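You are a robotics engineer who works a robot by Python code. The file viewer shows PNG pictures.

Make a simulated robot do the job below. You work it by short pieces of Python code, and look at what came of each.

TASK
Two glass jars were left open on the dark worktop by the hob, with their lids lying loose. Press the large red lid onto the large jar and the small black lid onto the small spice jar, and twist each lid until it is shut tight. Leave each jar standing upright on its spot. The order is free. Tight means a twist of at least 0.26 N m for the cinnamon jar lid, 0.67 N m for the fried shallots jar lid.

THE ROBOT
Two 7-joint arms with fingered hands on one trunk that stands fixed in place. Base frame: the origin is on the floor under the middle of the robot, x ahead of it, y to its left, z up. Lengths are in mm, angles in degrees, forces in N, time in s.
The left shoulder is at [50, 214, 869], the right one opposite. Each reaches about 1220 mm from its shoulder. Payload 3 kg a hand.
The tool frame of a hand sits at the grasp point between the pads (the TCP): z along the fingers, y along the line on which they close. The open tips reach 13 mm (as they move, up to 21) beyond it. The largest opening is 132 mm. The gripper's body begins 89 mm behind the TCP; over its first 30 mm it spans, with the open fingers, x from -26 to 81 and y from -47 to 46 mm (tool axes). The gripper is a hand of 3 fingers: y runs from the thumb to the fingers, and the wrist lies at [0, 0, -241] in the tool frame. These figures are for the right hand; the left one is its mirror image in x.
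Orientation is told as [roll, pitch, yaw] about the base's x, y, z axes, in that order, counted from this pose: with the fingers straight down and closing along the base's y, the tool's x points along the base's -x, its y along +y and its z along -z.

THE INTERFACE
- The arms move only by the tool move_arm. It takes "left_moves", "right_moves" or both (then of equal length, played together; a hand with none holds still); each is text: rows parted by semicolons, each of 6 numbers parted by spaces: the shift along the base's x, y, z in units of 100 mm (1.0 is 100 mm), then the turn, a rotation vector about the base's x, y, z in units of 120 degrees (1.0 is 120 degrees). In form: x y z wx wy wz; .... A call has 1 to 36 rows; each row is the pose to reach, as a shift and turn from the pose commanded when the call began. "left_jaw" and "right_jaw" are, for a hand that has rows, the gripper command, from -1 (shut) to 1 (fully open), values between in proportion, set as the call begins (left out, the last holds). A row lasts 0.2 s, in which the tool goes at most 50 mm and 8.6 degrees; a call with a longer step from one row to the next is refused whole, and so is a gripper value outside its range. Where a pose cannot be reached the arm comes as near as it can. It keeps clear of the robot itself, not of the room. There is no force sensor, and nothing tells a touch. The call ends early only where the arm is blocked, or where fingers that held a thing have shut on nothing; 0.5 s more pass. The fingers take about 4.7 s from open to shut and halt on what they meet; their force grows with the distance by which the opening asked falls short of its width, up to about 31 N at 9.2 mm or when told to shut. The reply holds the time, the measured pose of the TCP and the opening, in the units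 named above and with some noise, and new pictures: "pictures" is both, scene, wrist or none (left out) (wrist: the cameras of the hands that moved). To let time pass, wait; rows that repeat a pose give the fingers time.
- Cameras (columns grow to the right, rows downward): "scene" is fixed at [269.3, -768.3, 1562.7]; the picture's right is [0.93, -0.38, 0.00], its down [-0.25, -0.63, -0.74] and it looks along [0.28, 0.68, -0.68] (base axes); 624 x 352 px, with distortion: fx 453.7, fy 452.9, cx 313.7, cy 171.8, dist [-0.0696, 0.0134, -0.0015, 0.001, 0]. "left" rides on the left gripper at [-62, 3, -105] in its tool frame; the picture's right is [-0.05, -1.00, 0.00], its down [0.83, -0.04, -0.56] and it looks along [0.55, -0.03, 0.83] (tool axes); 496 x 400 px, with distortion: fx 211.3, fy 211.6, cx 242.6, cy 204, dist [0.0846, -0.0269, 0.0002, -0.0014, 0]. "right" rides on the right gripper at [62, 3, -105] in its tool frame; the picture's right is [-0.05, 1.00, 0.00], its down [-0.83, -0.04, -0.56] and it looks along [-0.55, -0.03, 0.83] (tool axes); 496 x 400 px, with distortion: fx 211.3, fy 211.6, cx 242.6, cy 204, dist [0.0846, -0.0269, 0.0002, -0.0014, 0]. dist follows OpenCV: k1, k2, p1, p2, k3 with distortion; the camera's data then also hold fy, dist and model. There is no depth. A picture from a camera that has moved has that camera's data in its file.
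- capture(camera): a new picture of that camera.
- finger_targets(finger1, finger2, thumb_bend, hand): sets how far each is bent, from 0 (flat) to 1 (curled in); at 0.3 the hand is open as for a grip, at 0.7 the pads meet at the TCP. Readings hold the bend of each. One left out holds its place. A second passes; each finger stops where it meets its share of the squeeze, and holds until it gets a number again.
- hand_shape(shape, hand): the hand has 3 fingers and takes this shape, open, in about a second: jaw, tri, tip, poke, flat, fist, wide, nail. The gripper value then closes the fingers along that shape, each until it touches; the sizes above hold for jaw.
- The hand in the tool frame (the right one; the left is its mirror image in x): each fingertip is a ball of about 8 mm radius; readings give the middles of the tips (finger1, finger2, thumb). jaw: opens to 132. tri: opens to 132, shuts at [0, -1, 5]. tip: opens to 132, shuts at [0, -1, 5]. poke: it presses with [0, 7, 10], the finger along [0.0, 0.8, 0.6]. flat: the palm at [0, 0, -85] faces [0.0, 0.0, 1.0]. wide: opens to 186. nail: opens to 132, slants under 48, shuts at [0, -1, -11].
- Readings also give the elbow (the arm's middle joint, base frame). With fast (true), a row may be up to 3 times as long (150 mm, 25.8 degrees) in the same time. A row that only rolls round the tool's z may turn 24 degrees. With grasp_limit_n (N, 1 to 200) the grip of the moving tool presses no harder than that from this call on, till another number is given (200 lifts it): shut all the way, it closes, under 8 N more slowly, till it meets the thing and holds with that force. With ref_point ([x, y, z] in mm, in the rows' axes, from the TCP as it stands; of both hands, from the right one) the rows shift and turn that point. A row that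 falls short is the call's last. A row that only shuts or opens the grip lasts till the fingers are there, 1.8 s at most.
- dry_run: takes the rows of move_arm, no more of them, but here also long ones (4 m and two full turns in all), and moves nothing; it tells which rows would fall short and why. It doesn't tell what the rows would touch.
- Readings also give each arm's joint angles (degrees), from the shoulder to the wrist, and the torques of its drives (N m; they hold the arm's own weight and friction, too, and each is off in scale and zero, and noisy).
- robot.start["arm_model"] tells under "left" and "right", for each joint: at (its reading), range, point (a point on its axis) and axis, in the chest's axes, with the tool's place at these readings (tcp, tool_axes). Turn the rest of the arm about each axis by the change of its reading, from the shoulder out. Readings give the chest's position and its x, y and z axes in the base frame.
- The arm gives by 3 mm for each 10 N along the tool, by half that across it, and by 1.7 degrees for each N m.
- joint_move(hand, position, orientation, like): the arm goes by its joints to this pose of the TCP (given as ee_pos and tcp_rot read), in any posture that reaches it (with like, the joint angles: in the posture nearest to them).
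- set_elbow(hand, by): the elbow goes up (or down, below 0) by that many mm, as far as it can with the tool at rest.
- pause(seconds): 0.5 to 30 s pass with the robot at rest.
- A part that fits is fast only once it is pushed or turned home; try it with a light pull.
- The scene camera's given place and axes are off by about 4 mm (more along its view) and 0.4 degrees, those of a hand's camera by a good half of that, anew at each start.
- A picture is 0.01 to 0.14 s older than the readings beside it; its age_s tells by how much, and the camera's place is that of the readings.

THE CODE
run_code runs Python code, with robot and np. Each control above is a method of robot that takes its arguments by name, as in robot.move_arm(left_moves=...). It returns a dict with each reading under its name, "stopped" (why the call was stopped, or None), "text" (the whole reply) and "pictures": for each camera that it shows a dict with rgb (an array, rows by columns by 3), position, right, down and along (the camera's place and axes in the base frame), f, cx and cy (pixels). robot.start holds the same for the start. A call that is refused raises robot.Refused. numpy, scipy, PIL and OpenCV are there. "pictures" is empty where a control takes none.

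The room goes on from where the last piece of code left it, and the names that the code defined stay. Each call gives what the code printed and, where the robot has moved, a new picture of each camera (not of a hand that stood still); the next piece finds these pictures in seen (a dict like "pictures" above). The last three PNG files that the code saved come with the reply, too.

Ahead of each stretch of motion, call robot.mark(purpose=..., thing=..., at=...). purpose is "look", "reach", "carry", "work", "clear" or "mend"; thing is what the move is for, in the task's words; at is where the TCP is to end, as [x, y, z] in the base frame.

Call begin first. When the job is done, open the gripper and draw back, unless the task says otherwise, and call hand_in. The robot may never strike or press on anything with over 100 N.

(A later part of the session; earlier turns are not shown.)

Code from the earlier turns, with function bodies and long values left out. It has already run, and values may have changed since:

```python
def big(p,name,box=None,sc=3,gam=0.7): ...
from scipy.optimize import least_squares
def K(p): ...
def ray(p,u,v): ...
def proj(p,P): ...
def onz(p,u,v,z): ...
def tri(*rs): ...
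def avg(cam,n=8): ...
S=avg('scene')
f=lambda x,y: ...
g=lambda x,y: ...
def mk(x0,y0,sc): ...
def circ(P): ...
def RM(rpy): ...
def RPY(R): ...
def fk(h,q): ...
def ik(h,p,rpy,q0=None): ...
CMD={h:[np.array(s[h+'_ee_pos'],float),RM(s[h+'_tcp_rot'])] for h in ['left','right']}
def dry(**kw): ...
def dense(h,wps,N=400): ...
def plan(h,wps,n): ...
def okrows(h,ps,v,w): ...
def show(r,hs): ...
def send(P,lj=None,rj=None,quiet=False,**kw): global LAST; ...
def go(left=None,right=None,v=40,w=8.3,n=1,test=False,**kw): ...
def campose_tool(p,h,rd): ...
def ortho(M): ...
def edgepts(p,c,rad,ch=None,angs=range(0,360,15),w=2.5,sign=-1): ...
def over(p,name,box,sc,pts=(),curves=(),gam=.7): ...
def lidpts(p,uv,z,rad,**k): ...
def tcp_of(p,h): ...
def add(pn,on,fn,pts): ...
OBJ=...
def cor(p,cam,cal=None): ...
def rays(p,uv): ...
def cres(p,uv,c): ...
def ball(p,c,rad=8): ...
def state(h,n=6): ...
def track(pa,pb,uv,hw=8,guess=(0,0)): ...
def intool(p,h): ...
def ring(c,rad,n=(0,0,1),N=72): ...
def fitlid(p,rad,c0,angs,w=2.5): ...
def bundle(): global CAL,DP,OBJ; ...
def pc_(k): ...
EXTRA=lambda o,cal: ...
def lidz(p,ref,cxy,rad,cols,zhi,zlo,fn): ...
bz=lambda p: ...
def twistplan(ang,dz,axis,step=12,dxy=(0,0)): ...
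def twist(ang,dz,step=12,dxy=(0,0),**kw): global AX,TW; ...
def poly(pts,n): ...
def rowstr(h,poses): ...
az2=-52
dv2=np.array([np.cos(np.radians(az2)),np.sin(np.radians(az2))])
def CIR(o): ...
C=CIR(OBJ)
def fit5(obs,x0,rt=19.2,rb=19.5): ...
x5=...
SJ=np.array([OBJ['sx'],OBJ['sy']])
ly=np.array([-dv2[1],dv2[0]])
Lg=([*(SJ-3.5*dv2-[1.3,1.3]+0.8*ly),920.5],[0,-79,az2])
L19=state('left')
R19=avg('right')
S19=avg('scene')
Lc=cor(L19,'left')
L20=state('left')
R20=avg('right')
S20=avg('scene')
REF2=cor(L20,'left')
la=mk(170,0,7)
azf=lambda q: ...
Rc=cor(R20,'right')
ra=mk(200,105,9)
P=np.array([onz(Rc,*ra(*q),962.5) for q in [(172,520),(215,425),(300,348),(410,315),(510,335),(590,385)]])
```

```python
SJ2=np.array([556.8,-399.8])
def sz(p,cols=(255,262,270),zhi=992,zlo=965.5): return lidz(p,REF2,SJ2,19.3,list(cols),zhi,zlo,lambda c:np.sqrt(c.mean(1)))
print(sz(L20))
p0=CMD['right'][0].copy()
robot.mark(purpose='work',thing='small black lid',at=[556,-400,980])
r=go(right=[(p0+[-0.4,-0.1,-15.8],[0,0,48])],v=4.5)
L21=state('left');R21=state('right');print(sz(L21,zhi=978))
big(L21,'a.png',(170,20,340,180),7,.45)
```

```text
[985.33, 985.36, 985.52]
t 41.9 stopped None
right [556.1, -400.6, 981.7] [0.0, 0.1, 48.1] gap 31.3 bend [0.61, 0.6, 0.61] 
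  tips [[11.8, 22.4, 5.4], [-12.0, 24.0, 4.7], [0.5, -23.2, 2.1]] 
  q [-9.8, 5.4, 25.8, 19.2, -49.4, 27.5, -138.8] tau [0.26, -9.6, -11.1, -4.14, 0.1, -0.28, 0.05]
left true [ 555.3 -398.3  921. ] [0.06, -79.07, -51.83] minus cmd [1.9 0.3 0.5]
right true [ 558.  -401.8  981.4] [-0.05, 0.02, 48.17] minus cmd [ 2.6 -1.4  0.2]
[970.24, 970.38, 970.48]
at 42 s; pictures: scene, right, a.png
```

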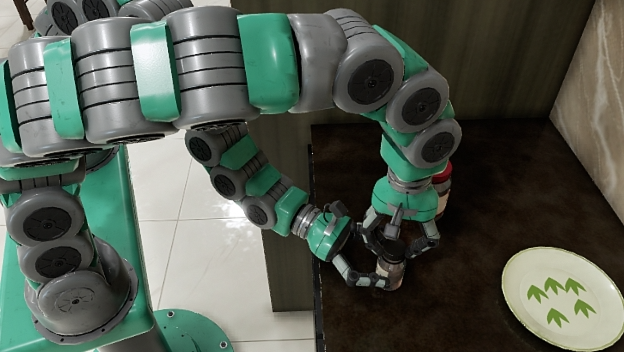

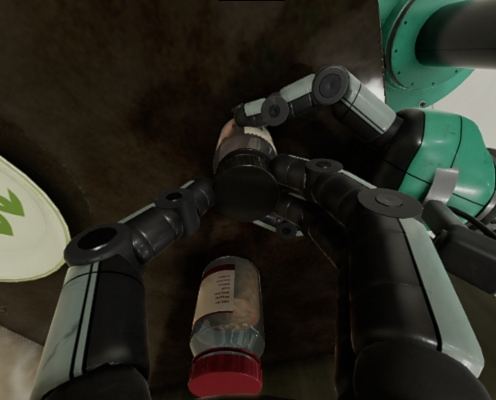

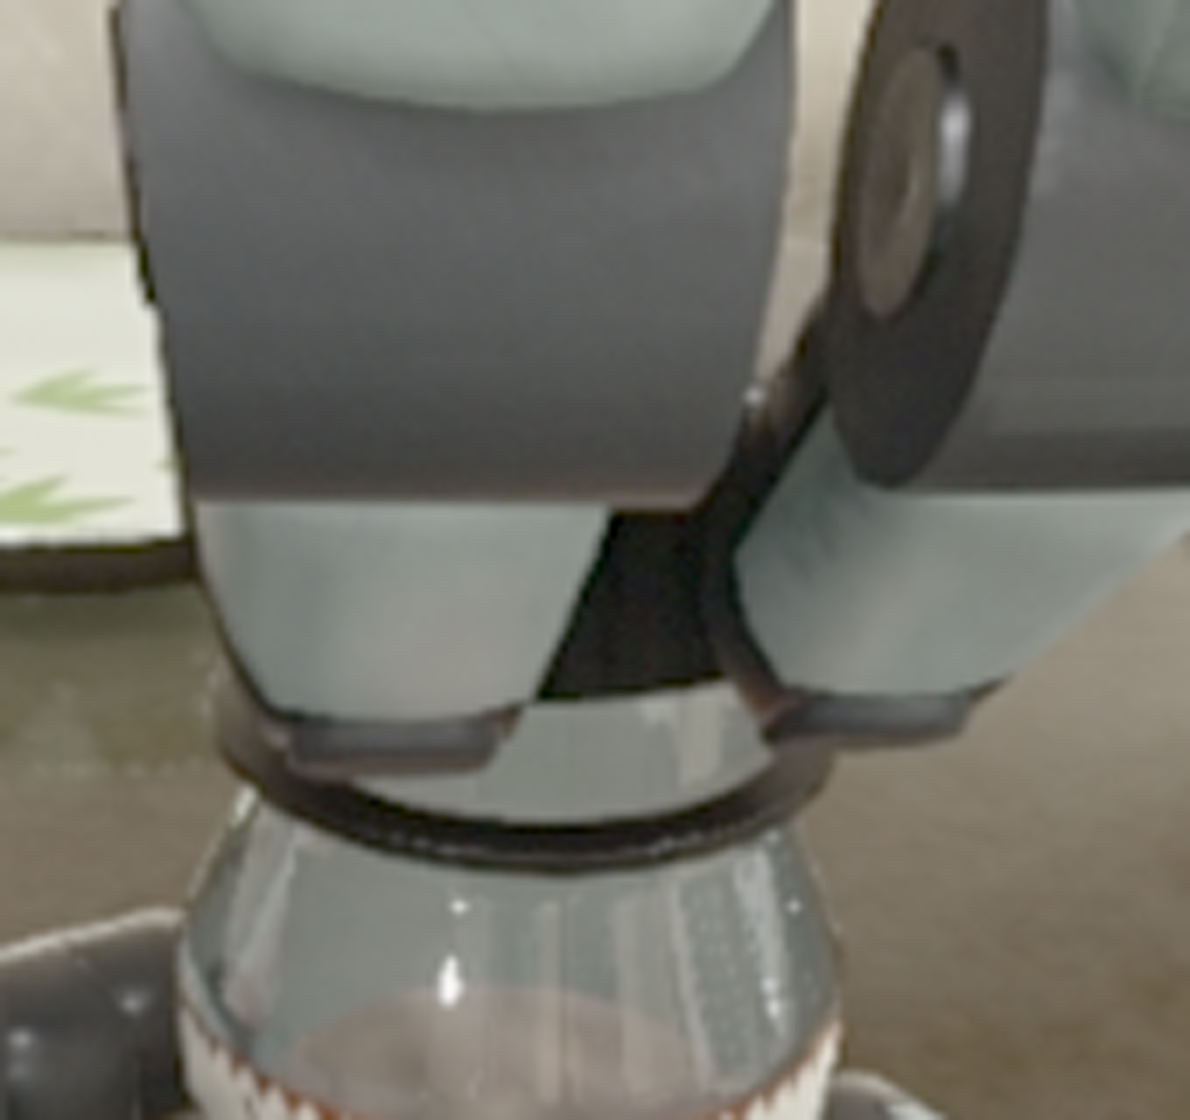

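```python
AX=CMD['right'][0][:2]+[-0.73,1.73];TW=0
c0=[CMD['right'][0].copy(),CMD['right'][1]]
first=(c0[0]+[0,0,-1.2],c0[1])
CMD['right']=list(first);tw=twistplan(120,-0.8,AX);CMD['right']=c0
d=dry(right=[first]+twistplan(305,-3,AX))
robot.mark(purpose='work',thing='small black lid',at=[556,-400,977])
r=send({'right':[first]+tw},grasp_limit_n=22);TW=120
print(r['left_joint torques'])
L22=state('left');R22=state('right');print(sz(L22,(225,235,245,255,265),zhi=978))
big(L22,'a.png',(150,20,350,190),6,.45)
```

```text
every row is in reach
t 44.4 stopped None
right [554.6, -398.5, 978.9] [-0.3, 0.1, -71.9] gap 31.4 bend [0.62, 0.61, 0.61] 
  tips [[11.1, 21.4, 4.8], [-12.0, 24.0, 4.7], [0.5, -23.2, 2.1]] 
  q [3.1, 7.1, 15.7, 21.0, -30.4, 24.8, -24.3] tau [-0.87, -13.61, -6.93, -7.46, 0.33, -1.04, -0.02]
[-0.3, -16.71, -0.53, -1.66, -0.65, -0.61, 0.13]
left true [ 555.3 -398.2  921.1] [0.11, -79.07, -51.94] minus cmd [2.  0.4 0.6]
right true [ 554.4 -399.1  978.8] [-0.23, 0.05, -71.93] minus cmd [ 1.5 -0.7 -0.4]
[967.84, 967.93, 967.95, 968.01, 968.11]
at 44 s; pictures: scene, right, a.png
```

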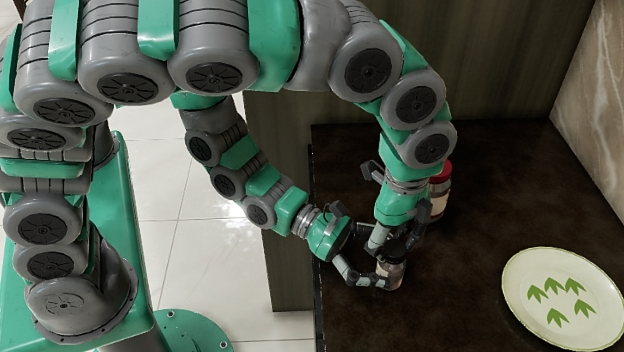

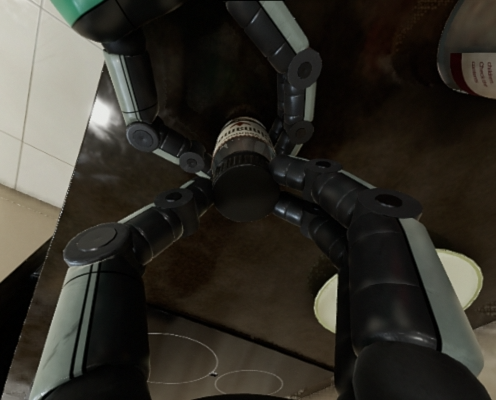

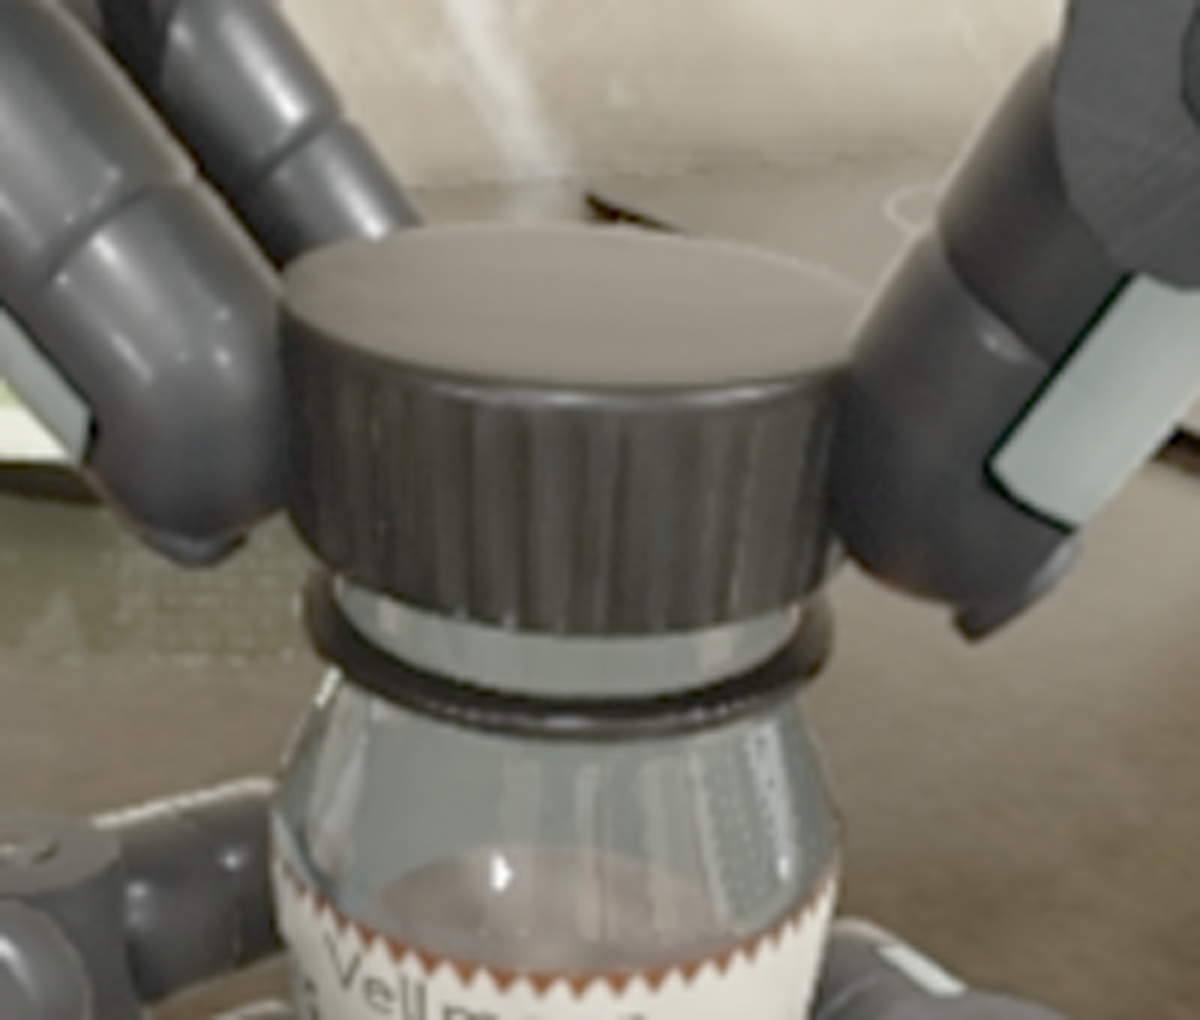

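```python
r=twist(115,-2.0)
L23=state('left');print(sz(L23,(225,235,245,255,265,275),zhi=978,zlo=964.5))
big(L23,'a.png',(150,20,350,190),6,.45)
```

```text
TW 235 lag [-0.08, 0.21, 0.1] dp [ 1.9  0.6 -0. ] tau [-0.21, -12.93, -0.62, -6.63, 0.74, -0.3, 0.0] q7 78.5 gap 31.4 
   tips [[11.1, 21.4, 4.8], [-12.0, 24.0, 4.7], [0.5, -23.2, 2.1]] Ltau [-0.88, -17.9, -1.27, -3.84, -0.68, -1.03, 0.08]
left true [ 555.2 -398.1  921.1] [0.12, -79.09, -51.94] minus cmd [1.9 0.5 0.6]
[965.51, 965.53, 965.83, 965.97, 965.92, 966.07]
at 47 s; pictures: scene, right, a.png
```

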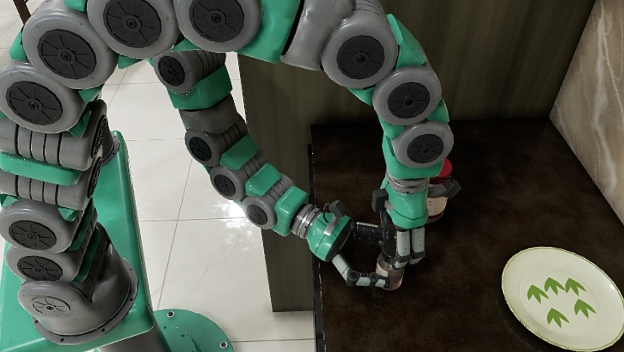

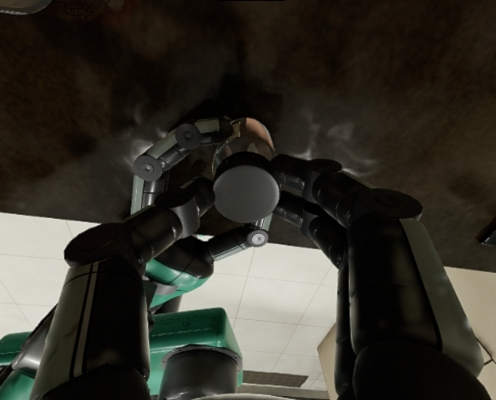

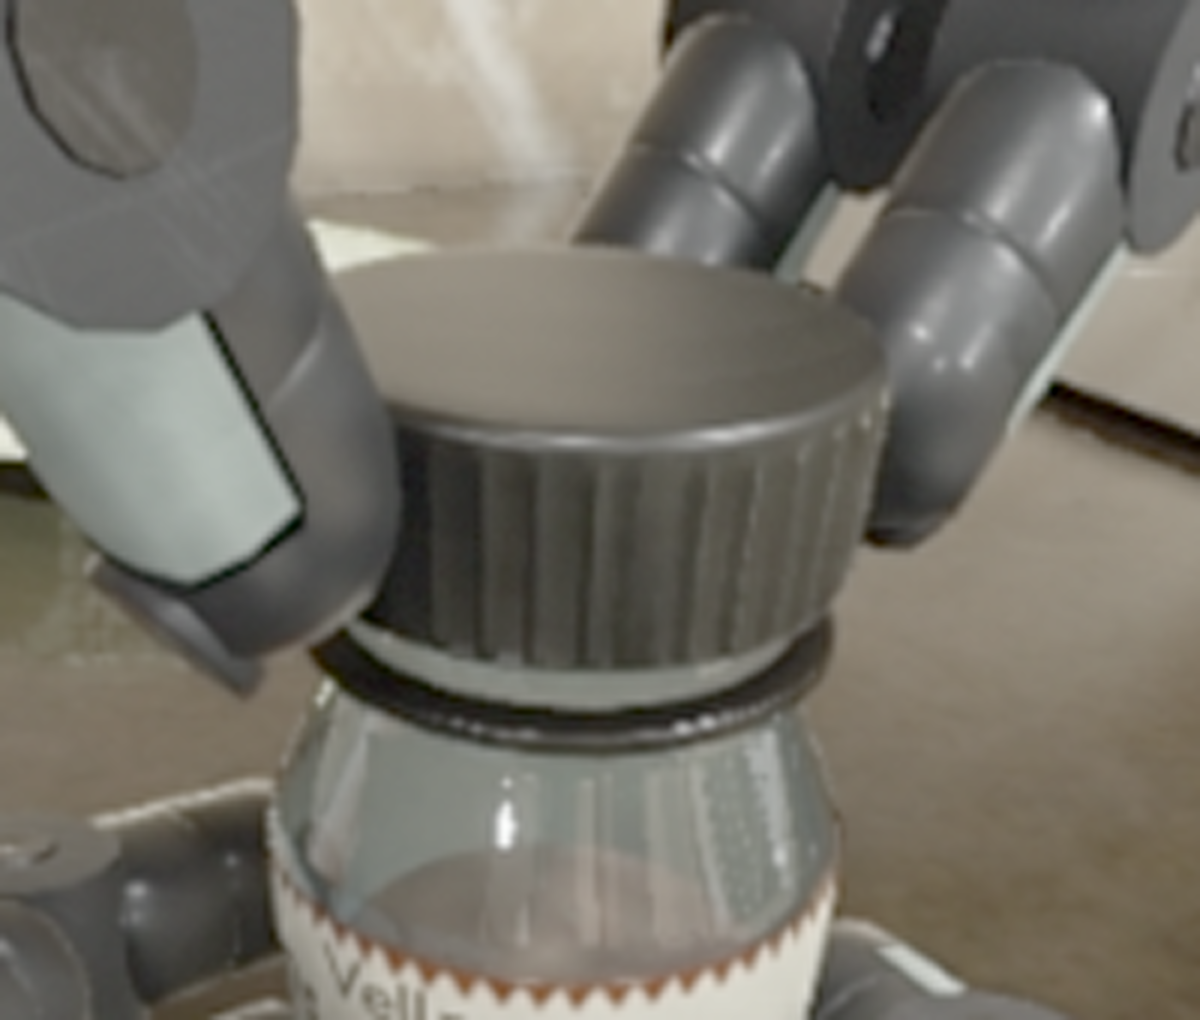

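```python
for a in [24]+[11]*6:
    r=twist(a,-a*0.012)
    if abs(r['right_joint torques'][6])>0.2 or r['stopped'] or r['right_joint angles'][6]>159:break
L24=state('left');print(sz(L24,(225,235,245,255,265,275),zhi=978,zlo=964))
big(L24,'a.png',(150,20,350,240),5,.45)
```

```text
TW 259 lag [-0.03, 0.14, 0.2] dp [0.7 1.2 0.6] tau [-0.96, -11.82, 1.0, -3.62, 0.3, 0.31, 0.24] q7 98.9 gap 31.4 
   tips [[11.1, 21.4, 4.8], [-12.0, 24.0, 4.7], [0.1, -22.6, 3.7]] Ltau [-0.23, -17.63, -0.4, -4.47, 0.07, -1.0, 0.07]
left true [ 553.4 -399.4  922.6] [0.33, -79.08, -52.66] minus cmd [ 0.1 -0.8  2.1]
[965.13, 965.34, 965.35, 965.39, 965.53, 965.56]
at 48 s; pictures: scene, right, a.png
```

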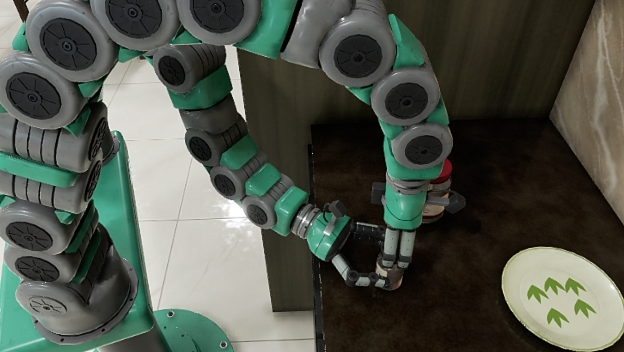

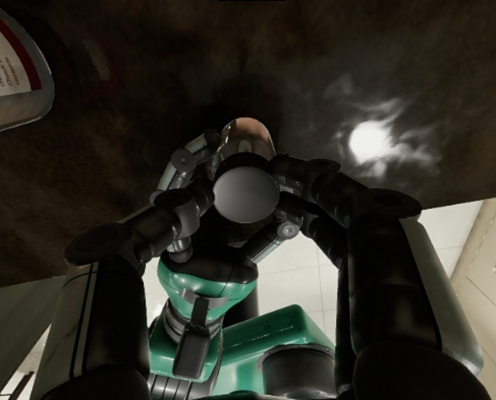

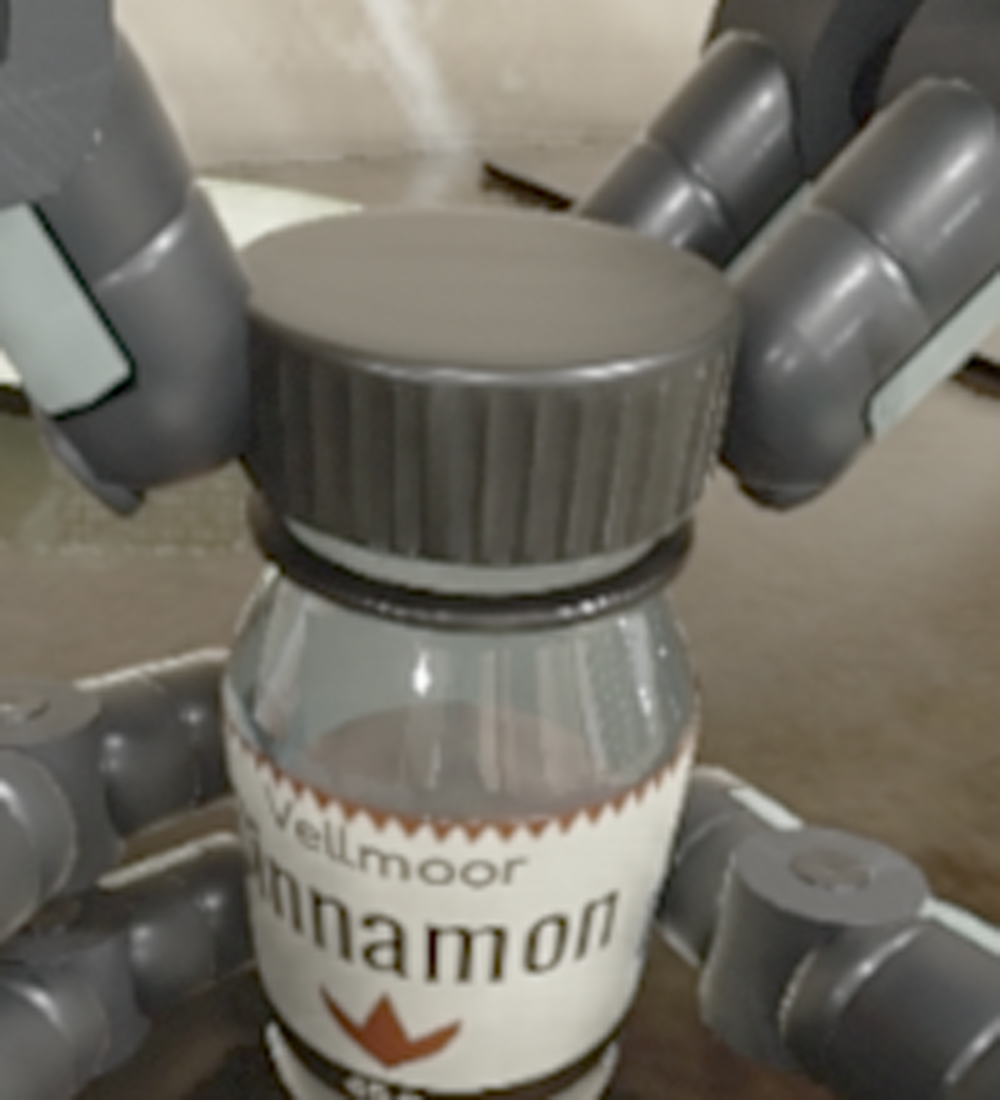

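```python
for a in [10,7,7]:
    r=twist(a,-a*0.01,step=5)
    if abs(r['right_joint torques'][6])>0.45 or r['stopped']:break
L25=state('left');print(sz(L25,(225,235,245,255,265,275),zhi=978,zlo=964))
with np.printoptions(precision=2): print(track(L24,L25,(240,205),10))
big(L25,'a.png',(150,20,350,240),5,.45)
```

```text
TW 269 lag [-0.15, 0.13, 0.1] dp [ 0.1 -0.5 -0. ] tau [0.15, -9.07, 1.65, 0.61, 0.81, 0.69, 0.41] q7 107.7 gap 31.4 
   tips [[11.2, 21.3, 4.0], [-12.0, 24.0, 4.7], [0.1, -22.6, 3.7]] Ltau [0.78, -17.77, -0.32, -4.28, 0.07, -1.16, 0.2]
TW 276 lag [-0.05, 0.36, 0.7] dp [-0.2  0.2  0.4] tau [0.03, -11.76, 2.93, -2.49, 0.79, 0.75, 0.59] q7 113.4 gap 31.4 
   tips [[11.2, 21.3, 4.0], [-12.0, 24.0, 4.7], [0.1, -22.6, 3.7]] Ltau [0.65, -16.35, 0.0, -3.76, 0.16, -0.64, 0.21]
left true [ 552.6 -398.2  921.7] [0.49, -79.01, -53.2] minus cmd [-0.8  0.3  1.2]
[964.55, 964.48, 977.77, 964.82, 977.98, 977.99]
[-2.71  0.58  1.02  0.99]
at 49 s; pictures: scene, right, a.png
```

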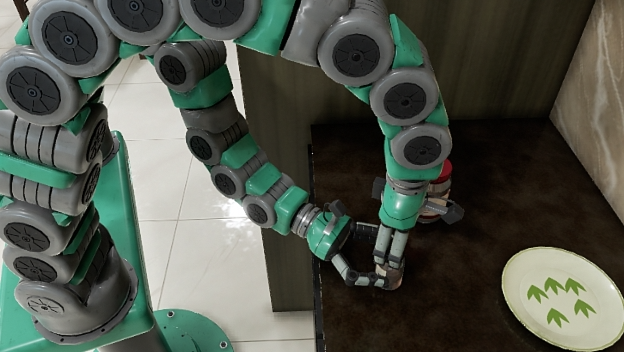

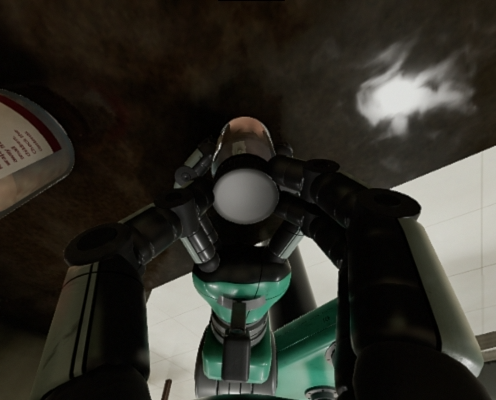

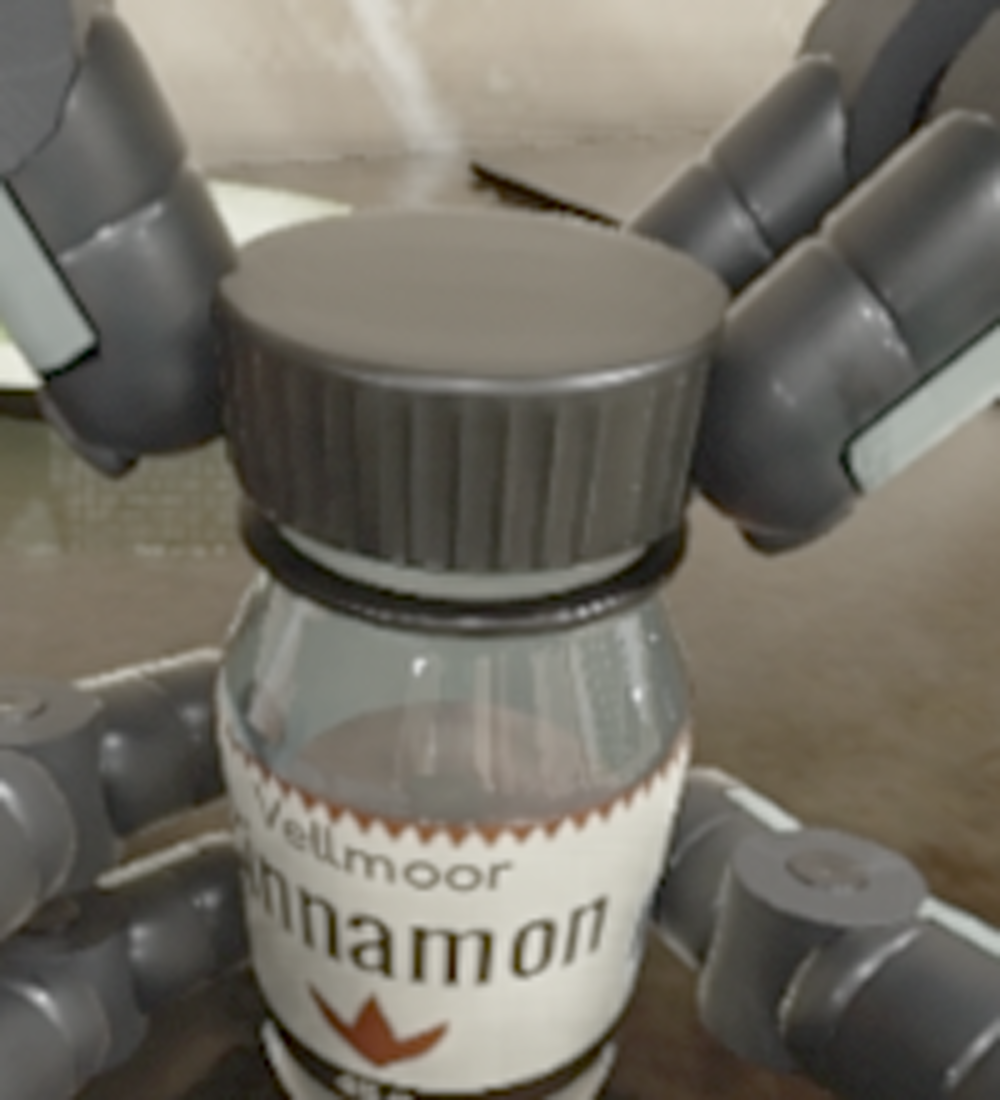

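```python
pR=CMD['right'][0].copy();RR=CMD['right'][1]
robot.mark(purpose='clear',thing='small black lid',at=[float(pR[0]),float(pR[1]),1085])
r=send({'right':[tuple(CMD['right'])]},rj=56)
pr=plan('right',[(pR+[0,0,45],RR),(pR+[0,-12,110],RR)],9);pr+=[pr[-1]]*3
pl=[tuple(CMD['left'])]*5+plan('left',[([*(SJ-55*dv2),930],[0,-77,az2]),([*(SJ-100*dv2),965],[0,-66,az2])],7)
print(okrows('right',pr,45,8.5),okrows('left',pl,45,8.5))
d=dry(right=pr,left=pl)
if d and 'every row' in d['text']:
    robot.mark(purpose='clear',thing='small spice jar',at=[float(a) for a in pr[-1][0]])
    r=send({'right':pr,'left':pl},lj=76)
    L26=state('left');R26=state('right');S26=avg('scene')
    big(L26,'a.png',None,3,.55);big(R26,'b.png',None,3,.55)
    big(np.hstack([S['rgb'][135:305,360:470],S26['rgb'][135:305,360:470]]),'c.png',None,6,.55)
```

```text
t 50.6 stopped None
right [557.2, -397.2, 976.8] [0.0, -0.1, 131.9] gap 56.7 bend [0.53, 0.53, 0.52] 
  tips [[11.7, 35.8, 5.8], [-12.5, 35.0, 4.7], [0.5, -36.0, 4.1]] 
  q [24.7, 8.0, -4.5, 21.7, 8.9, 23.2, 113.9] tau [0.29, -12.24, 1.42, -4.77, 0.03, 0.02, -0.03]
True True
every row is in reach
t 53.4 stopped None
right [557.6, -409.7, 1086.6] [0.0, -0.1, 131.9] gap 56.7 bend [0.53, 0.53, 0.52] 
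  tips [[11.7, 35.8, 5.8], [-12.5, 35.0, 4.7], [0.5, -36.0, 4.1]] 
  q [27.2, 7.5, -4.2, 16.9, 7.8, 30.0, 114.1] tau [-0.06, -11.54, 1.8, -5.7, -0.01, -0.06, 0.03]
left [493.9, -322.1, 965.1] [-0.2, -66.0, -52.0] gap 75.6 bend [0.47, 0.47, 0.48] 
  tips [[-11.5, 45.8, 4.5], [10.9, 45.5, 4.8], [-0.7, -47.2, 4.3]] 
  q [-49.5, 7.9, 3.4, 33.9, -3.4, -15.0, 84.5] tau [0.7, -14.33, 0.02, -2.69, -0.28, -1.33, 0.13]
left true [ 493.9 -322.8  967. ] [-0.46, -66.08, -51.77] minus cmd [-0.7 -1.1  2. ]
right true [ 557.7 -410.6 1084.3] [0.06, -0.11, 132.0] minus cmd [ 1.2 -0.5 -2.4]
at 53 s; pictures: scene, right, left, a.png, b.png, c.png
```

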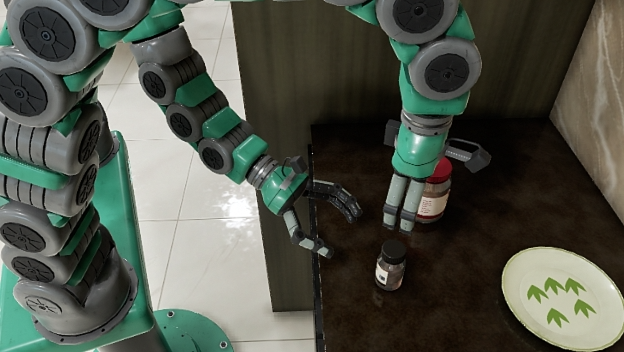

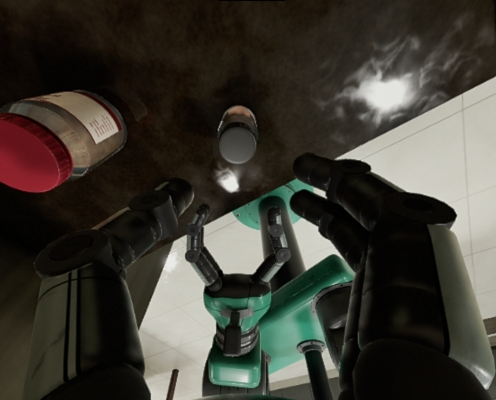

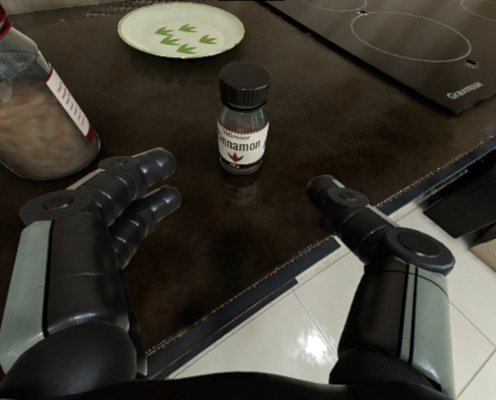

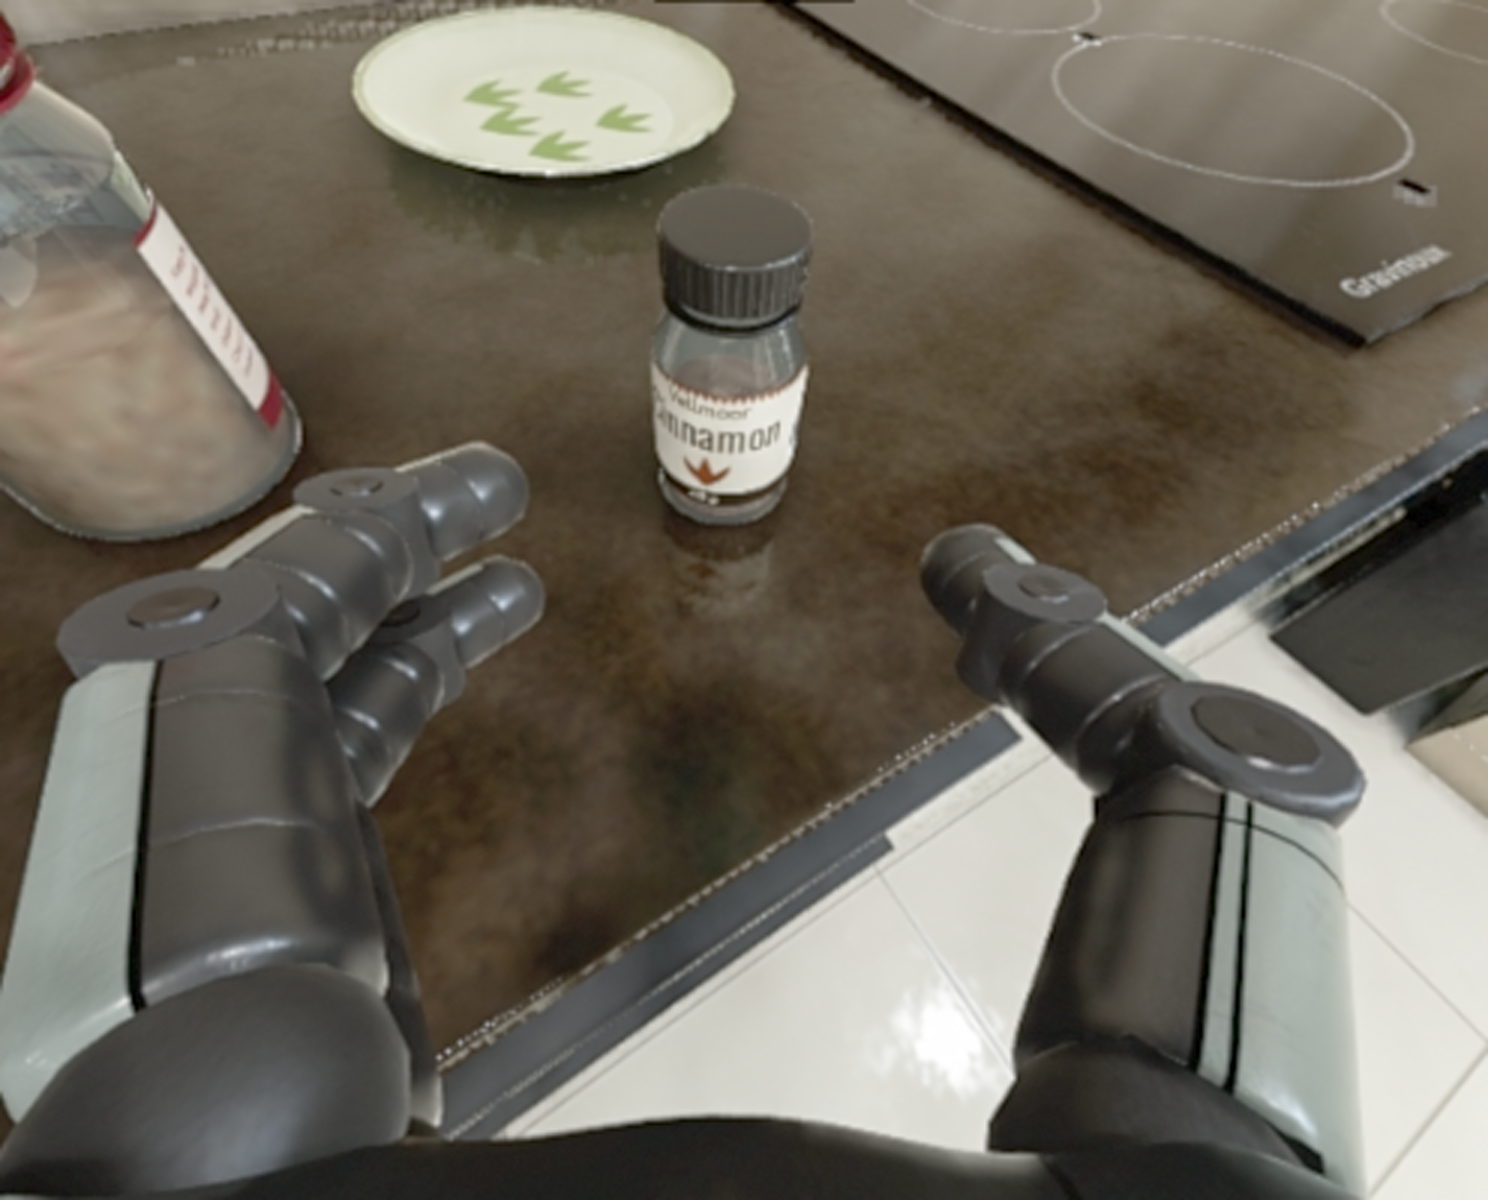

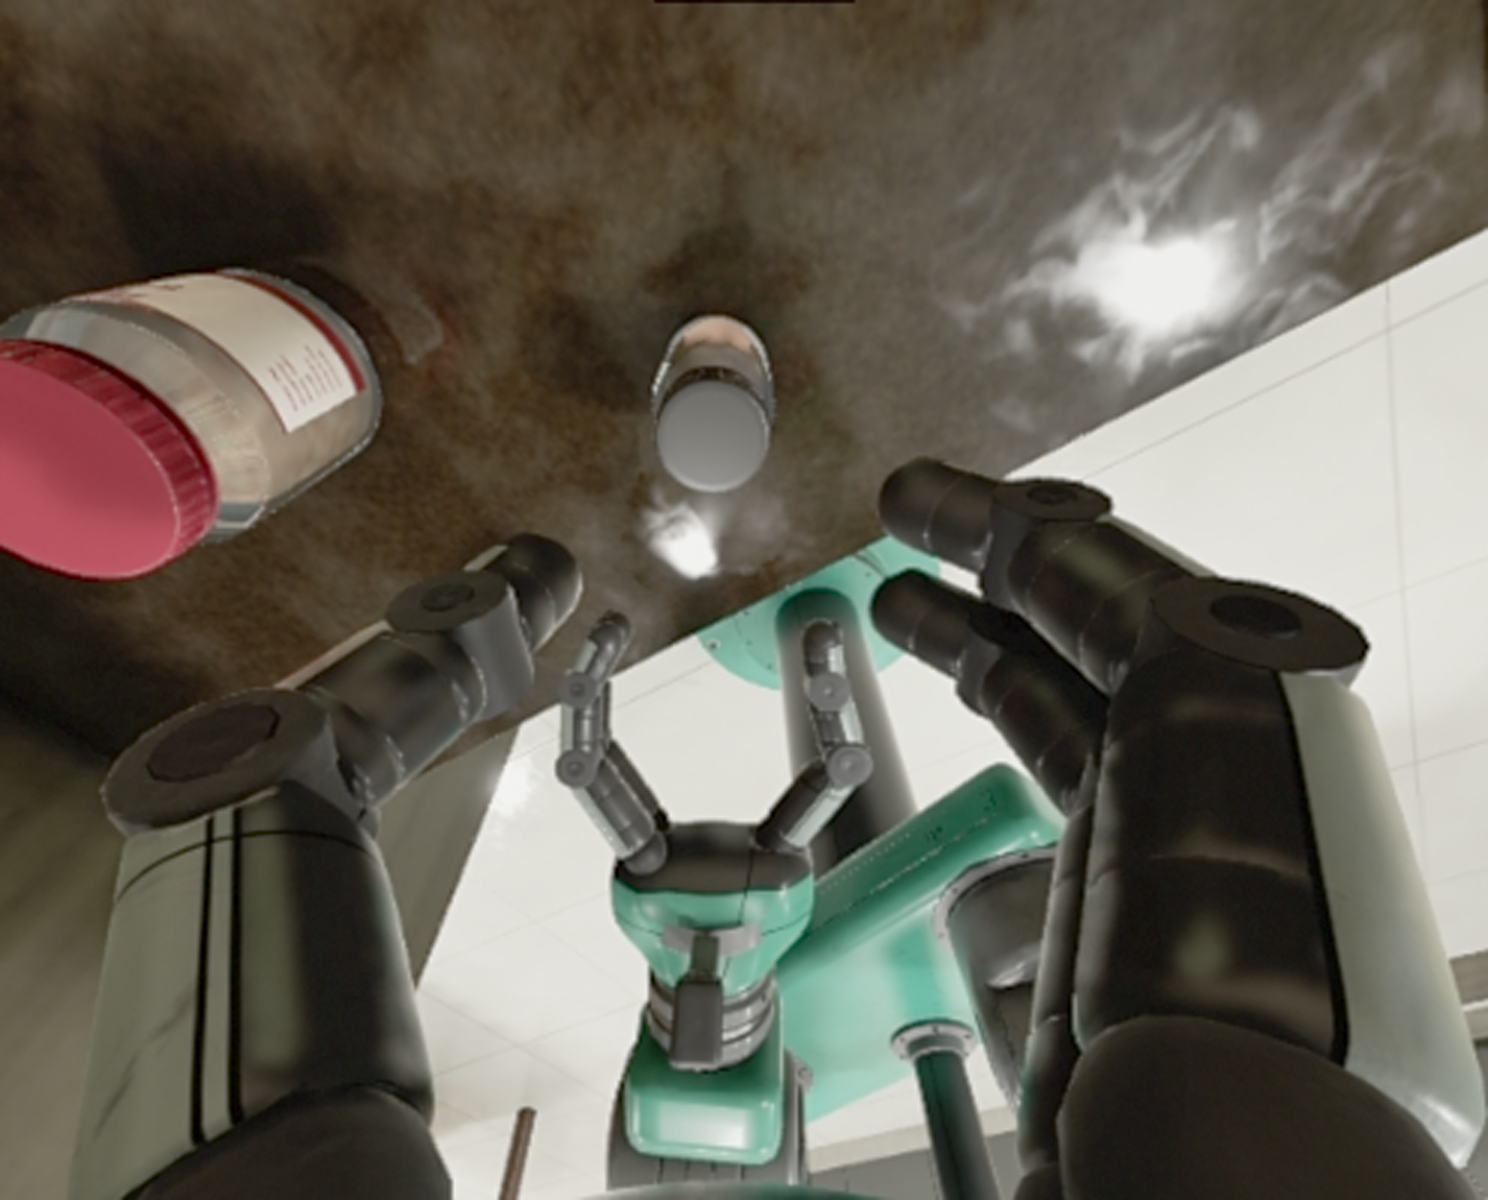

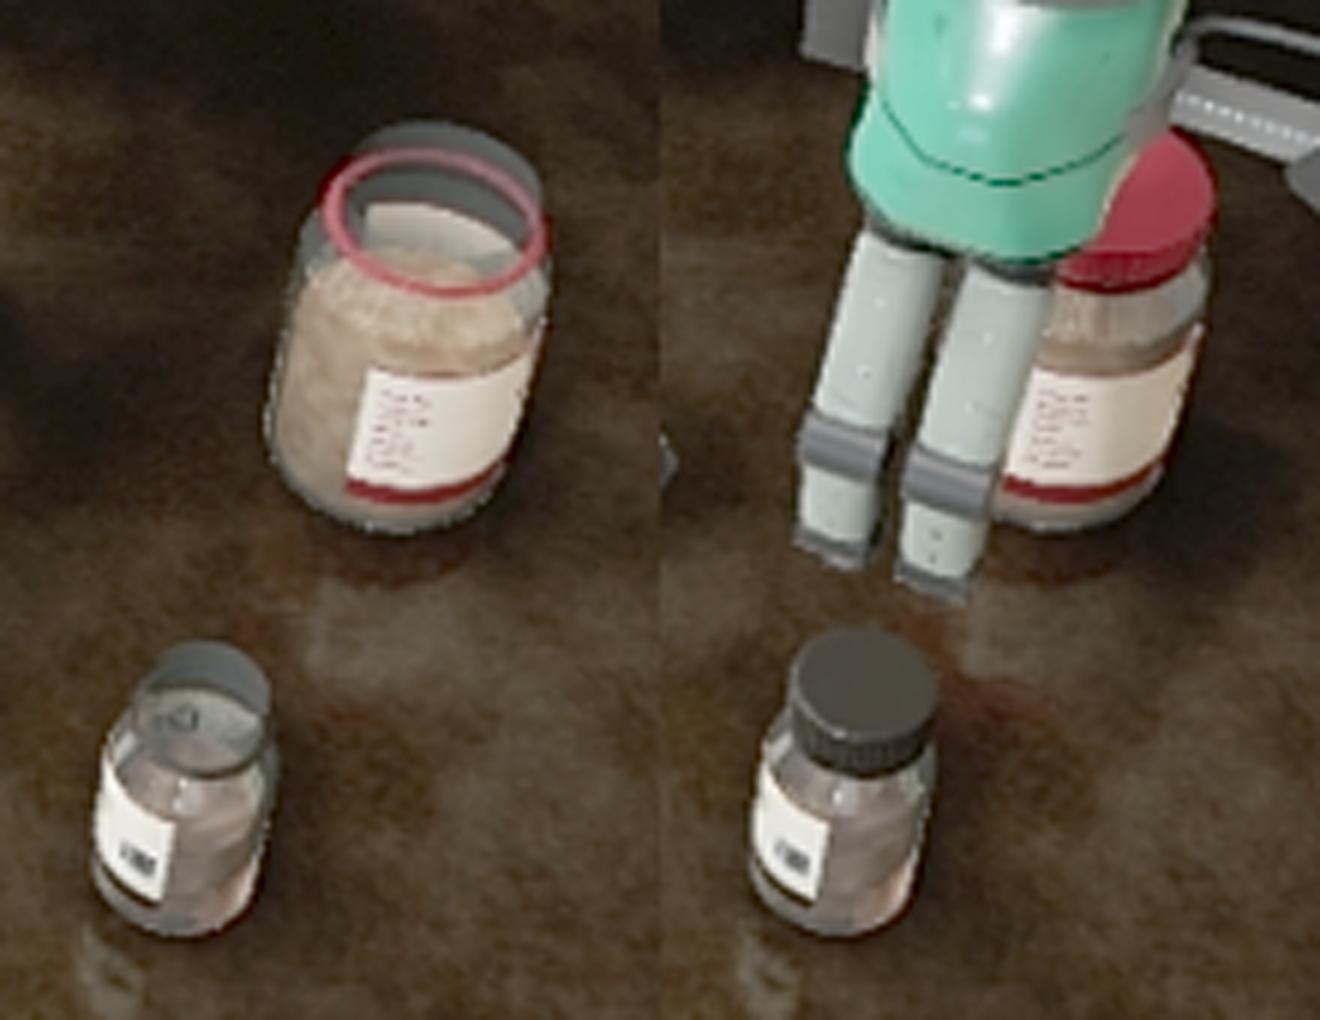

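Request:
hand_in()

```text
Handed in.
```

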